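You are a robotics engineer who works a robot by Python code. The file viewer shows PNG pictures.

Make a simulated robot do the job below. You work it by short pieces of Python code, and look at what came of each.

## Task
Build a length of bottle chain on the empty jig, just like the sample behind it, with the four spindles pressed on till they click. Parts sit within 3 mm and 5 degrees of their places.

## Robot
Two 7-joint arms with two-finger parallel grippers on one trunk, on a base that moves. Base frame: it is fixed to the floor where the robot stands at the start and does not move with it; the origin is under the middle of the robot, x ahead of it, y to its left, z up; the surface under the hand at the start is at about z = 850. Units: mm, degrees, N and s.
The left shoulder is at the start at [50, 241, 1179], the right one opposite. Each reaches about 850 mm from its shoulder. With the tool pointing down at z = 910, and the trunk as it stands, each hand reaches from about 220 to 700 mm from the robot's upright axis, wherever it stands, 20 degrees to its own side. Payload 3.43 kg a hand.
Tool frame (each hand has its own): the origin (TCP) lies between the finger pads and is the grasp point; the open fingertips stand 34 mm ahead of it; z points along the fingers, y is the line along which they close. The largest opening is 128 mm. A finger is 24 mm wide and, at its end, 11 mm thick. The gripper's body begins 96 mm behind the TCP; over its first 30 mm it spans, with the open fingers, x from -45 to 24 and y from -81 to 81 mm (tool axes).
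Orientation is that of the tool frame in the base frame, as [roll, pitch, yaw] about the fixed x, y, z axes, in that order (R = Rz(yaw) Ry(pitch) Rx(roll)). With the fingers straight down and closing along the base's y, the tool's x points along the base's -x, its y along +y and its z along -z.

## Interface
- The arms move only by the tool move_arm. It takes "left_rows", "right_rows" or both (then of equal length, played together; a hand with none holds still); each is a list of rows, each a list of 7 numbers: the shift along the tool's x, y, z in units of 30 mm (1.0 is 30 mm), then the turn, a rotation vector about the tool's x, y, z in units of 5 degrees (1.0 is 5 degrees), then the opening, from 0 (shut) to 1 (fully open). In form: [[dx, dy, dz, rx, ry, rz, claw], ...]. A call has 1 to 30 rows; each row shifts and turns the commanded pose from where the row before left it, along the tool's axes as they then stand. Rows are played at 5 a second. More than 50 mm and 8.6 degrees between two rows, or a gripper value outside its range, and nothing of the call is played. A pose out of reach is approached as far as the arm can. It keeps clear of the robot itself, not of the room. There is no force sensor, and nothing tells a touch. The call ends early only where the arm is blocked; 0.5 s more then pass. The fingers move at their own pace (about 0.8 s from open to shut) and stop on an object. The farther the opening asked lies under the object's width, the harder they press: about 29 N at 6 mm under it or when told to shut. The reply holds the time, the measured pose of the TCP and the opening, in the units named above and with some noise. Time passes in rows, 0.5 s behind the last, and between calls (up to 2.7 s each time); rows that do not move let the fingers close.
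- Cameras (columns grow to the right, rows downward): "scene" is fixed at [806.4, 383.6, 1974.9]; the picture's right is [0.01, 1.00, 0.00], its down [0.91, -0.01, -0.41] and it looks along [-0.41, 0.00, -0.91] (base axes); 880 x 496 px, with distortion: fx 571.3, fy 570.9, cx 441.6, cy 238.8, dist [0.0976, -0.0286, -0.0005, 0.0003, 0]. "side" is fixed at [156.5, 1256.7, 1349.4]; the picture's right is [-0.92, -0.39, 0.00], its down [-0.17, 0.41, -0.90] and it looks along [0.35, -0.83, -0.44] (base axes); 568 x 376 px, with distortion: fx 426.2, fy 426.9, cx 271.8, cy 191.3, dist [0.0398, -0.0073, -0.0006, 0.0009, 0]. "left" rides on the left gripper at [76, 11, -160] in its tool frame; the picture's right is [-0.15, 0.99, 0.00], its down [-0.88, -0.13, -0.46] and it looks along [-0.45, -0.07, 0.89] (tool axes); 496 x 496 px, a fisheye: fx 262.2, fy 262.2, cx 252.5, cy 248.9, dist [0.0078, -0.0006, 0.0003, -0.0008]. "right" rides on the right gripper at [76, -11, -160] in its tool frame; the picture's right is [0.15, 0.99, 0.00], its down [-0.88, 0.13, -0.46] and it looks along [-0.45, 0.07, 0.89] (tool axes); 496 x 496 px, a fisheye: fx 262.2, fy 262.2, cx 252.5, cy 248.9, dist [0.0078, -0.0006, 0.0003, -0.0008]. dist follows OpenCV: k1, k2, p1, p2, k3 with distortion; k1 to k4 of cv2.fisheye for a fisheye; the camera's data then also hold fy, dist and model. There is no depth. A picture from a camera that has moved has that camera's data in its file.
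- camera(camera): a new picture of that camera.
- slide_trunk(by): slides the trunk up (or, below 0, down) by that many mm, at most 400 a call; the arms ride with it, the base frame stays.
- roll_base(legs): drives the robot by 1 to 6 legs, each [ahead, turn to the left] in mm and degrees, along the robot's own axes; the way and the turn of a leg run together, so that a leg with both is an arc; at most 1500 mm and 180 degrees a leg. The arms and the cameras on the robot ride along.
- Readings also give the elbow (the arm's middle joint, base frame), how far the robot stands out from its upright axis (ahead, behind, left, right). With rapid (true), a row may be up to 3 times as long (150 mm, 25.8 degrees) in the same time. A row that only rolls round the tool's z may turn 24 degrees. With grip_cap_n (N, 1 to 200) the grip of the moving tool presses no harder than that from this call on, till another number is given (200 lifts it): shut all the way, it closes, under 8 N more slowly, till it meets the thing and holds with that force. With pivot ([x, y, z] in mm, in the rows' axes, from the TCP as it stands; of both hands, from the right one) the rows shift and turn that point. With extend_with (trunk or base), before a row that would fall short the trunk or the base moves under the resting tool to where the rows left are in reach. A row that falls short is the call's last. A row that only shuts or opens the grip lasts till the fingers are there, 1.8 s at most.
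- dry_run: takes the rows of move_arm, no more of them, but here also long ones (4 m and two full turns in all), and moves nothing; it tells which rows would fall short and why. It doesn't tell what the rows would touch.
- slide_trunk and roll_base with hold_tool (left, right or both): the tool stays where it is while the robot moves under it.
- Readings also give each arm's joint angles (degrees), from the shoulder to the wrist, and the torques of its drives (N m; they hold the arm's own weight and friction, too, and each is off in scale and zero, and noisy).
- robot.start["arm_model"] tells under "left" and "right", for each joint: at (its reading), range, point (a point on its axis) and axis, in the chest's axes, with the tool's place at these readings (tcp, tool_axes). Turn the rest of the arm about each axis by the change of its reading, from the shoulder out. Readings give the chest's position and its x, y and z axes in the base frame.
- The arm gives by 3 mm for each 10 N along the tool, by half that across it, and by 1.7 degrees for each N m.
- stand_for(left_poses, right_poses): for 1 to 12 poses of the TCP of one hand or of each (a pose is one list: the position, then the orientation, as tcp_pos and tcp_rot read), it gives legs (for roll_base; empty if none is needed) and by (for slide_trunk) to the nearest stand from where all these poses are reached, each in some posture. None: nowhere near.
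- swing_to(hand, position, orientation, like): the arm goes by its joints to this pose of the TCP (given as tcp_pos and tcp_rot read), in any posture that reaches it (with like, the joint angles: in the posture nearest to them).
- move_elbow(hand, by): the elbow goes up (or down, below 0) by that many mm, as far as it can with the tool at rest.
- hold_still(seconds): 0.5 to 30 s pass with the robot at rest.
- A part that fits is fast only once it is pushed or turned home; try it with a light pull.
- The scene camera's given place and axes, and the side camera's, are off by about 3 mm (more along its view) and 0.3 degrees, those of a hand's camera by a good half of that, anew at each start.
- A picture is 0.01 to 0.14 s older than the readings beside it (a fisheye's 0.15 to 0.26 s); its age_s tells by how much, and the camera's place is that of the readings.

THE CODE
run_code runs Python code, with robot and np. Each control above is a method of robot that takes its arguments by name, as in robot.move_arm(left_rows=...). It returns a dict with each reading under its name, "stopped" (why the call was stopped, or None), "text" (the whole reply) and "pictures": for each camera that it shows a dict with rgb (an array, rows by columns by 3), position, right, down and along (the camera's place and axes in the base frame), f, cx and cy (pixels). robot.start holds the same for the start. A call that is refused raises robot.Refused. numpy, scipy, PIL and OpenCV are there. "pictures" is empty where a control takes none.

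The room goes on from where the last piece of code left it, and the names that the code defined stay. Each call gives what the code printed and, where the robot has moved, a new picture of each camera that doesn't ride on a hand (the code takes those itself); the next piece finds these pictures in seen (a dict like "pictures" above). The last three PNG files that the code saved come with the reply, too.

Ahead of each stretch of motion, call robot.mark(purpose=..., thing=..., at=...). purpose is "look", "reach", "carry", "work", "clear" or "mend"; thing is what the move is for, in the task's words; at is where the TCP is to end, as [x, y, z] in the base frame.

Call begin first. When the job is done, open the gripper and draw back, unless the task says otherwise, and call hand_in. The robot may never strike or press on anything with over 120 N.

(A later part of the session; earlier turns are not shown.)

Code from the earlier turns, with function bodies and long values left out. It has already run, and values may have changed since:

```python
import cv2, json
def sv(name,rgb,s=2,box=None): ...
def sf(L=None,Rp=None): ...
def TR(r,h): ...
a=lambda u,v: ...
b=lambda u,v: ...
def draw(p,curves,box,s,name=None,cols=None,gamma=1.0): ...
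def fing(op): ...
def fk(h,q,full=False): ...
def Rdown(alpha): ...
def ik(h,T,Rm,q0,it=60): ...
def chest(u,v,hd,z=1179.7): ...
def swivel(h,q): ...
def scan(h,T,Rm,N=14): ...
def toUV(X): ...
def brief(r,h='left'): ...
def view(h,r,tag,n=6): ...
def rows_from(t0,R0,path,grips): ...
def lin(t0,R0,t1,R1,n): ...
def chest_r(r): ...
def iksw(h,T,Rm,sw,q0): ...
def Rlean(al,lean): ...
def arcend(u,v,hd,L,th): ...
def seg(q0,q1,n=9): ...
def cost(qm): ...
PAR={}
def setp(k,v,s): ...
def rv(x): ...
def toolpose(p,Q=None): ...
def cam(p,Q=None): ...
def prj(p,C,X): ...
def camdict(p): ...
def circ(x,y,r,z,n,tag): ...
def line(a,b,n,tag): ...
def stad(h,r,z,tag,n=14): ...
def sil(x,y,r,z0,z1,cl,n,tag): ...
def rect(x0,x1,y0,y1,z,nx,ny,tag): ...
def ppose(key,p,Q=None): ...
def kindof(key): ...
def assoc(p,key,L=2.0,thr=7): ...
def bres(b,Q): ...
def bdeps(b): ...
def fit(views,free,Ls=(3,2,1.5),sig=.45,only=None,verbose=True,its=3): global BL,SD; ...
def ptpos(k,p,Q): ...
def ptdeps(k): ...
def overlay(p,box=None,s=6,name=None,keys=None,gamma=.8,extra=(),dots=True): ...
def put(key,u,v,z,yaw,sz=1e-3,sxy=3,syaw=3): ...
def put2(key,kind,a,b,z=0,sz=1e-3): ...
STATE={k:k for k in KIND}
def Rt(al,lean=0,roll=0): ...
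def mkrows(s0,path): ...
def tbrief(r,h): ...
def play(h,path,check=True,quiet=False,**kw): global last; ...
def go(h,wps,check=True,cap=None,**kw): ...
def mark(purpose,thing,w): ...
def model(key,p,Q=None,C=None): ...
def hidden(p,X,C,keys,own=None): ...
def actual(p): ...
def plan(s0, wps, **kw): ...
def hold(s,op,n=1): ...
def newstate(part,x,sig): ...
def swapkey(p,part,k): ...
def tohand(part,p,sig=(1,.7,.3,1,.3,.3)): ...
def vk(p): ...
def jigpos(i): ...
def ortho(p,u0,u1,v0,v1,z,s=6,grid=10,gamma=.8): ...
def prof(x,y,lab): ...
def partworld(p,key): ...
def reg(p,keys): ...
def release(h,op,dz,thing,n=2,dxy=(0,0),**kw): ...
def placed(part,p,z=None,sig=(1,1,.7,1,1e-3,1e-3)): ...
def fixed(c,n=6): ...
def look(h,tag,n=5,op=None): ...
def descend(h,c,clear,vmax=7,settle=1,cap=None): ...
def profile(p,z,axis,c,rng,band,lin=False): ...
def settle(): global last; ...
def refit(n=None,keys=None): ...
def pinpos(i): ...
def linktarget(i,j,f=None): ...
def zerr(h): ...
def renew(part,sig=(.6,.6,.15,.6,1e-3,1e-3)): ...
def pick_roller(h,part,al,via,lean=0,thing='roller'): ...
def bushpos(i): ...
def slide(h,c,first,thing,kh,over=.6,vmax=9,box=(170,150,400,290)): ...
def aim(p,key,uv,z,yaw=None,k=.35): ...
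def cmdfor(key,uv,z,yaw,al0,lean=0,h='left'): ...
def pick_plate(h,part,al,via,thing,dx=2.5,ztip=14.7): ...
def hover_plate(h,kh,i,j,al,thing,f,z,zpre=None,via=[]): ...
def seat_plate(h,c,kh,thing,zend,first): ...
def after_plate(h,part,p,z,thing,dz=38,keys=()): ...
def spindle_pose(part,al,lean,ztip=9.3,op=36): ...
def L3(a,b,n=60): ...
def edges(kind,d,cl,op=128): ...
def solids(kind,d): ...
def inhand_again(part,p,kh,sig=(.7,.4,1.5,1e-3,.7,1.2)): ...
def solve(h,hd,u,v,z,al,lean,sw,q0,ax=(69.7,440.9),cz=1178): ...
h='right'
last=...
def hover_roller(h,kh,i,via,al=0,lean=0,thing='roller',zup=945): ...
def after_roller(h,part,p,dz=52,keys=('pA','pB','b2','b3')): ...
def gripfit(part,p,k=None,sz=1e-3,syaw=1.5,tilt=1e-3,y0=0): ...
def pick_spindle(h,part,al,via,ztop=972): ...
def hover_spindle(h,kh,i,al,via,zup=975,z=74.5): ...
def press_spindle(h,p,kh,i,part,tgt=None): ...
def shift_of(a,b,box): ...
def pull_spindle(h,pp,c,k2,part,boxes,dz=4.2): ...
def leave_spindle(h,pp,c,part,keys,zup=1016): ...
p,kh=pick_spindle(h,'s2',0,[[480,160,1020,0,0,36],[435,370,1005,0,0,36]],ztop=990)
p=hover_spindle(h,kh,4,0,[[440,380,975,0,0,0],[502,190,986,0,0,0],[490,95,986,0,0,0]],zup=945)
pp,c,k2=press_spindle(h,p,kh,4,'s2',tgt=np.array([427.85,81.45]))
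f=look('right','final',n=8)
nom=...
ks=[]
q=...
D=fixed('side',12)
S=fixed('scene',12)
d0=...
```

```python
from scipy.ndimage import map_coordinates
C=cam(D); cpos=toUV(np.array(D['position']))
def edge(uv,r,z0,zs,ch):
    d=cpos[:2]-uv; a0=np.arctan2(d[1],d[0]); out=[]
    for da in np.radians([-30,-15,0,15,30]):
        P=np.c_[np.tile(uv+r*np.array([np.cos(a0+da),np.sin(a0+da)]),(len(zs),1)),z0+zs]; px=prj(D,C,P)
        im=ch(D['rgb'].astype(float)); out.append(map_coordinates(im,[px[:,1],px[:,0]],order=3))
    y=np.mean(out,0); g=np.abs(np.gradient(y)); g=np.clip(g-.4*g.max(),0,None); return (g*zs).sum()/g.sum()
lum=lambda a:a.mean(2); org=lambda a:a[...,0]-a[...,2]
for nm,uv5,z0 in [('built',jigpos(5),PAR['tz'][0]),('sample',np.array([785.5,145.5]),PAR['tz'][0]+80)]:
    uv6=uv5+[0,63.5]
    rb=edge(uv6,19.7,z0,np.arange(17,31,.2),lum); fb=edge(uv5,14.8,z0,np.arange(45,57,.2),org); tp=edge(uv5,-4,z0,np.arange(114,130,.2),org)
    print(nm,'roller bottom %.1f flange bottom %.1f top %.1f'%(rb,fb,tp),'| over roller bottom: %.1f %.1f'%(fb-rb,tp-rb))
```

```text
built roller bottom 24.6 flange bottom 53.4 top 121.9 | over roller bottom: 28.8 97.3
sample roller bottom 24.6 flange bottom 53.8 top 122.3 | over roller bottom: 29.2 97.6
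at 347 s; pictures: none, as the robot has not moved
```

```python
w=np.array([385,-10,1135,0,0,128.]); mark('clear','bottle chain',w)
r=go('right',[w],vmax=36); print(last['left_opening'],last['right_opening'])
```

```text
right t=348.8 uvz [ 384.71  -10.47 1134.9 ] err [-0.29 -0.47 -0.1 ] al 0.22 tilt [0.2 0.2] open 128.2 q [63, 113, -34, 114, -66, 113, 21] chest z 1179.2 stopped None
36.0 128.2
at 349 s; pictures: scene, side
```

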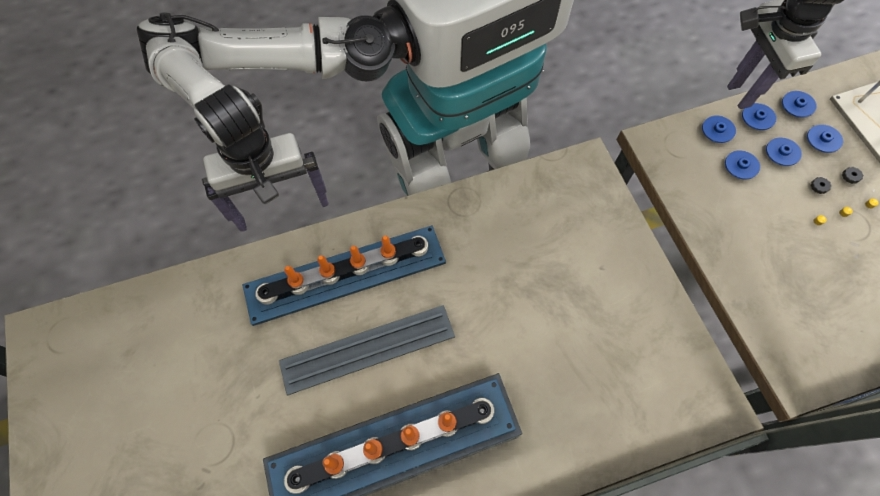

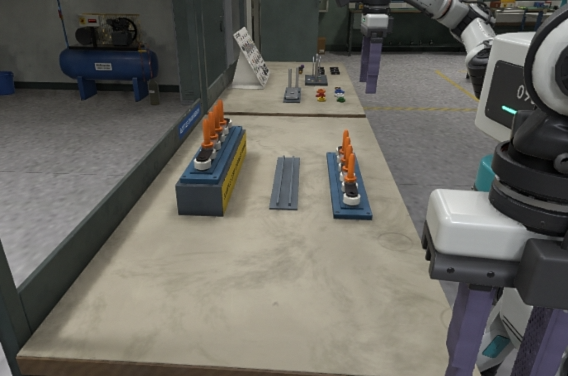

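Request:
hand_in()

```text
Handed in.
```

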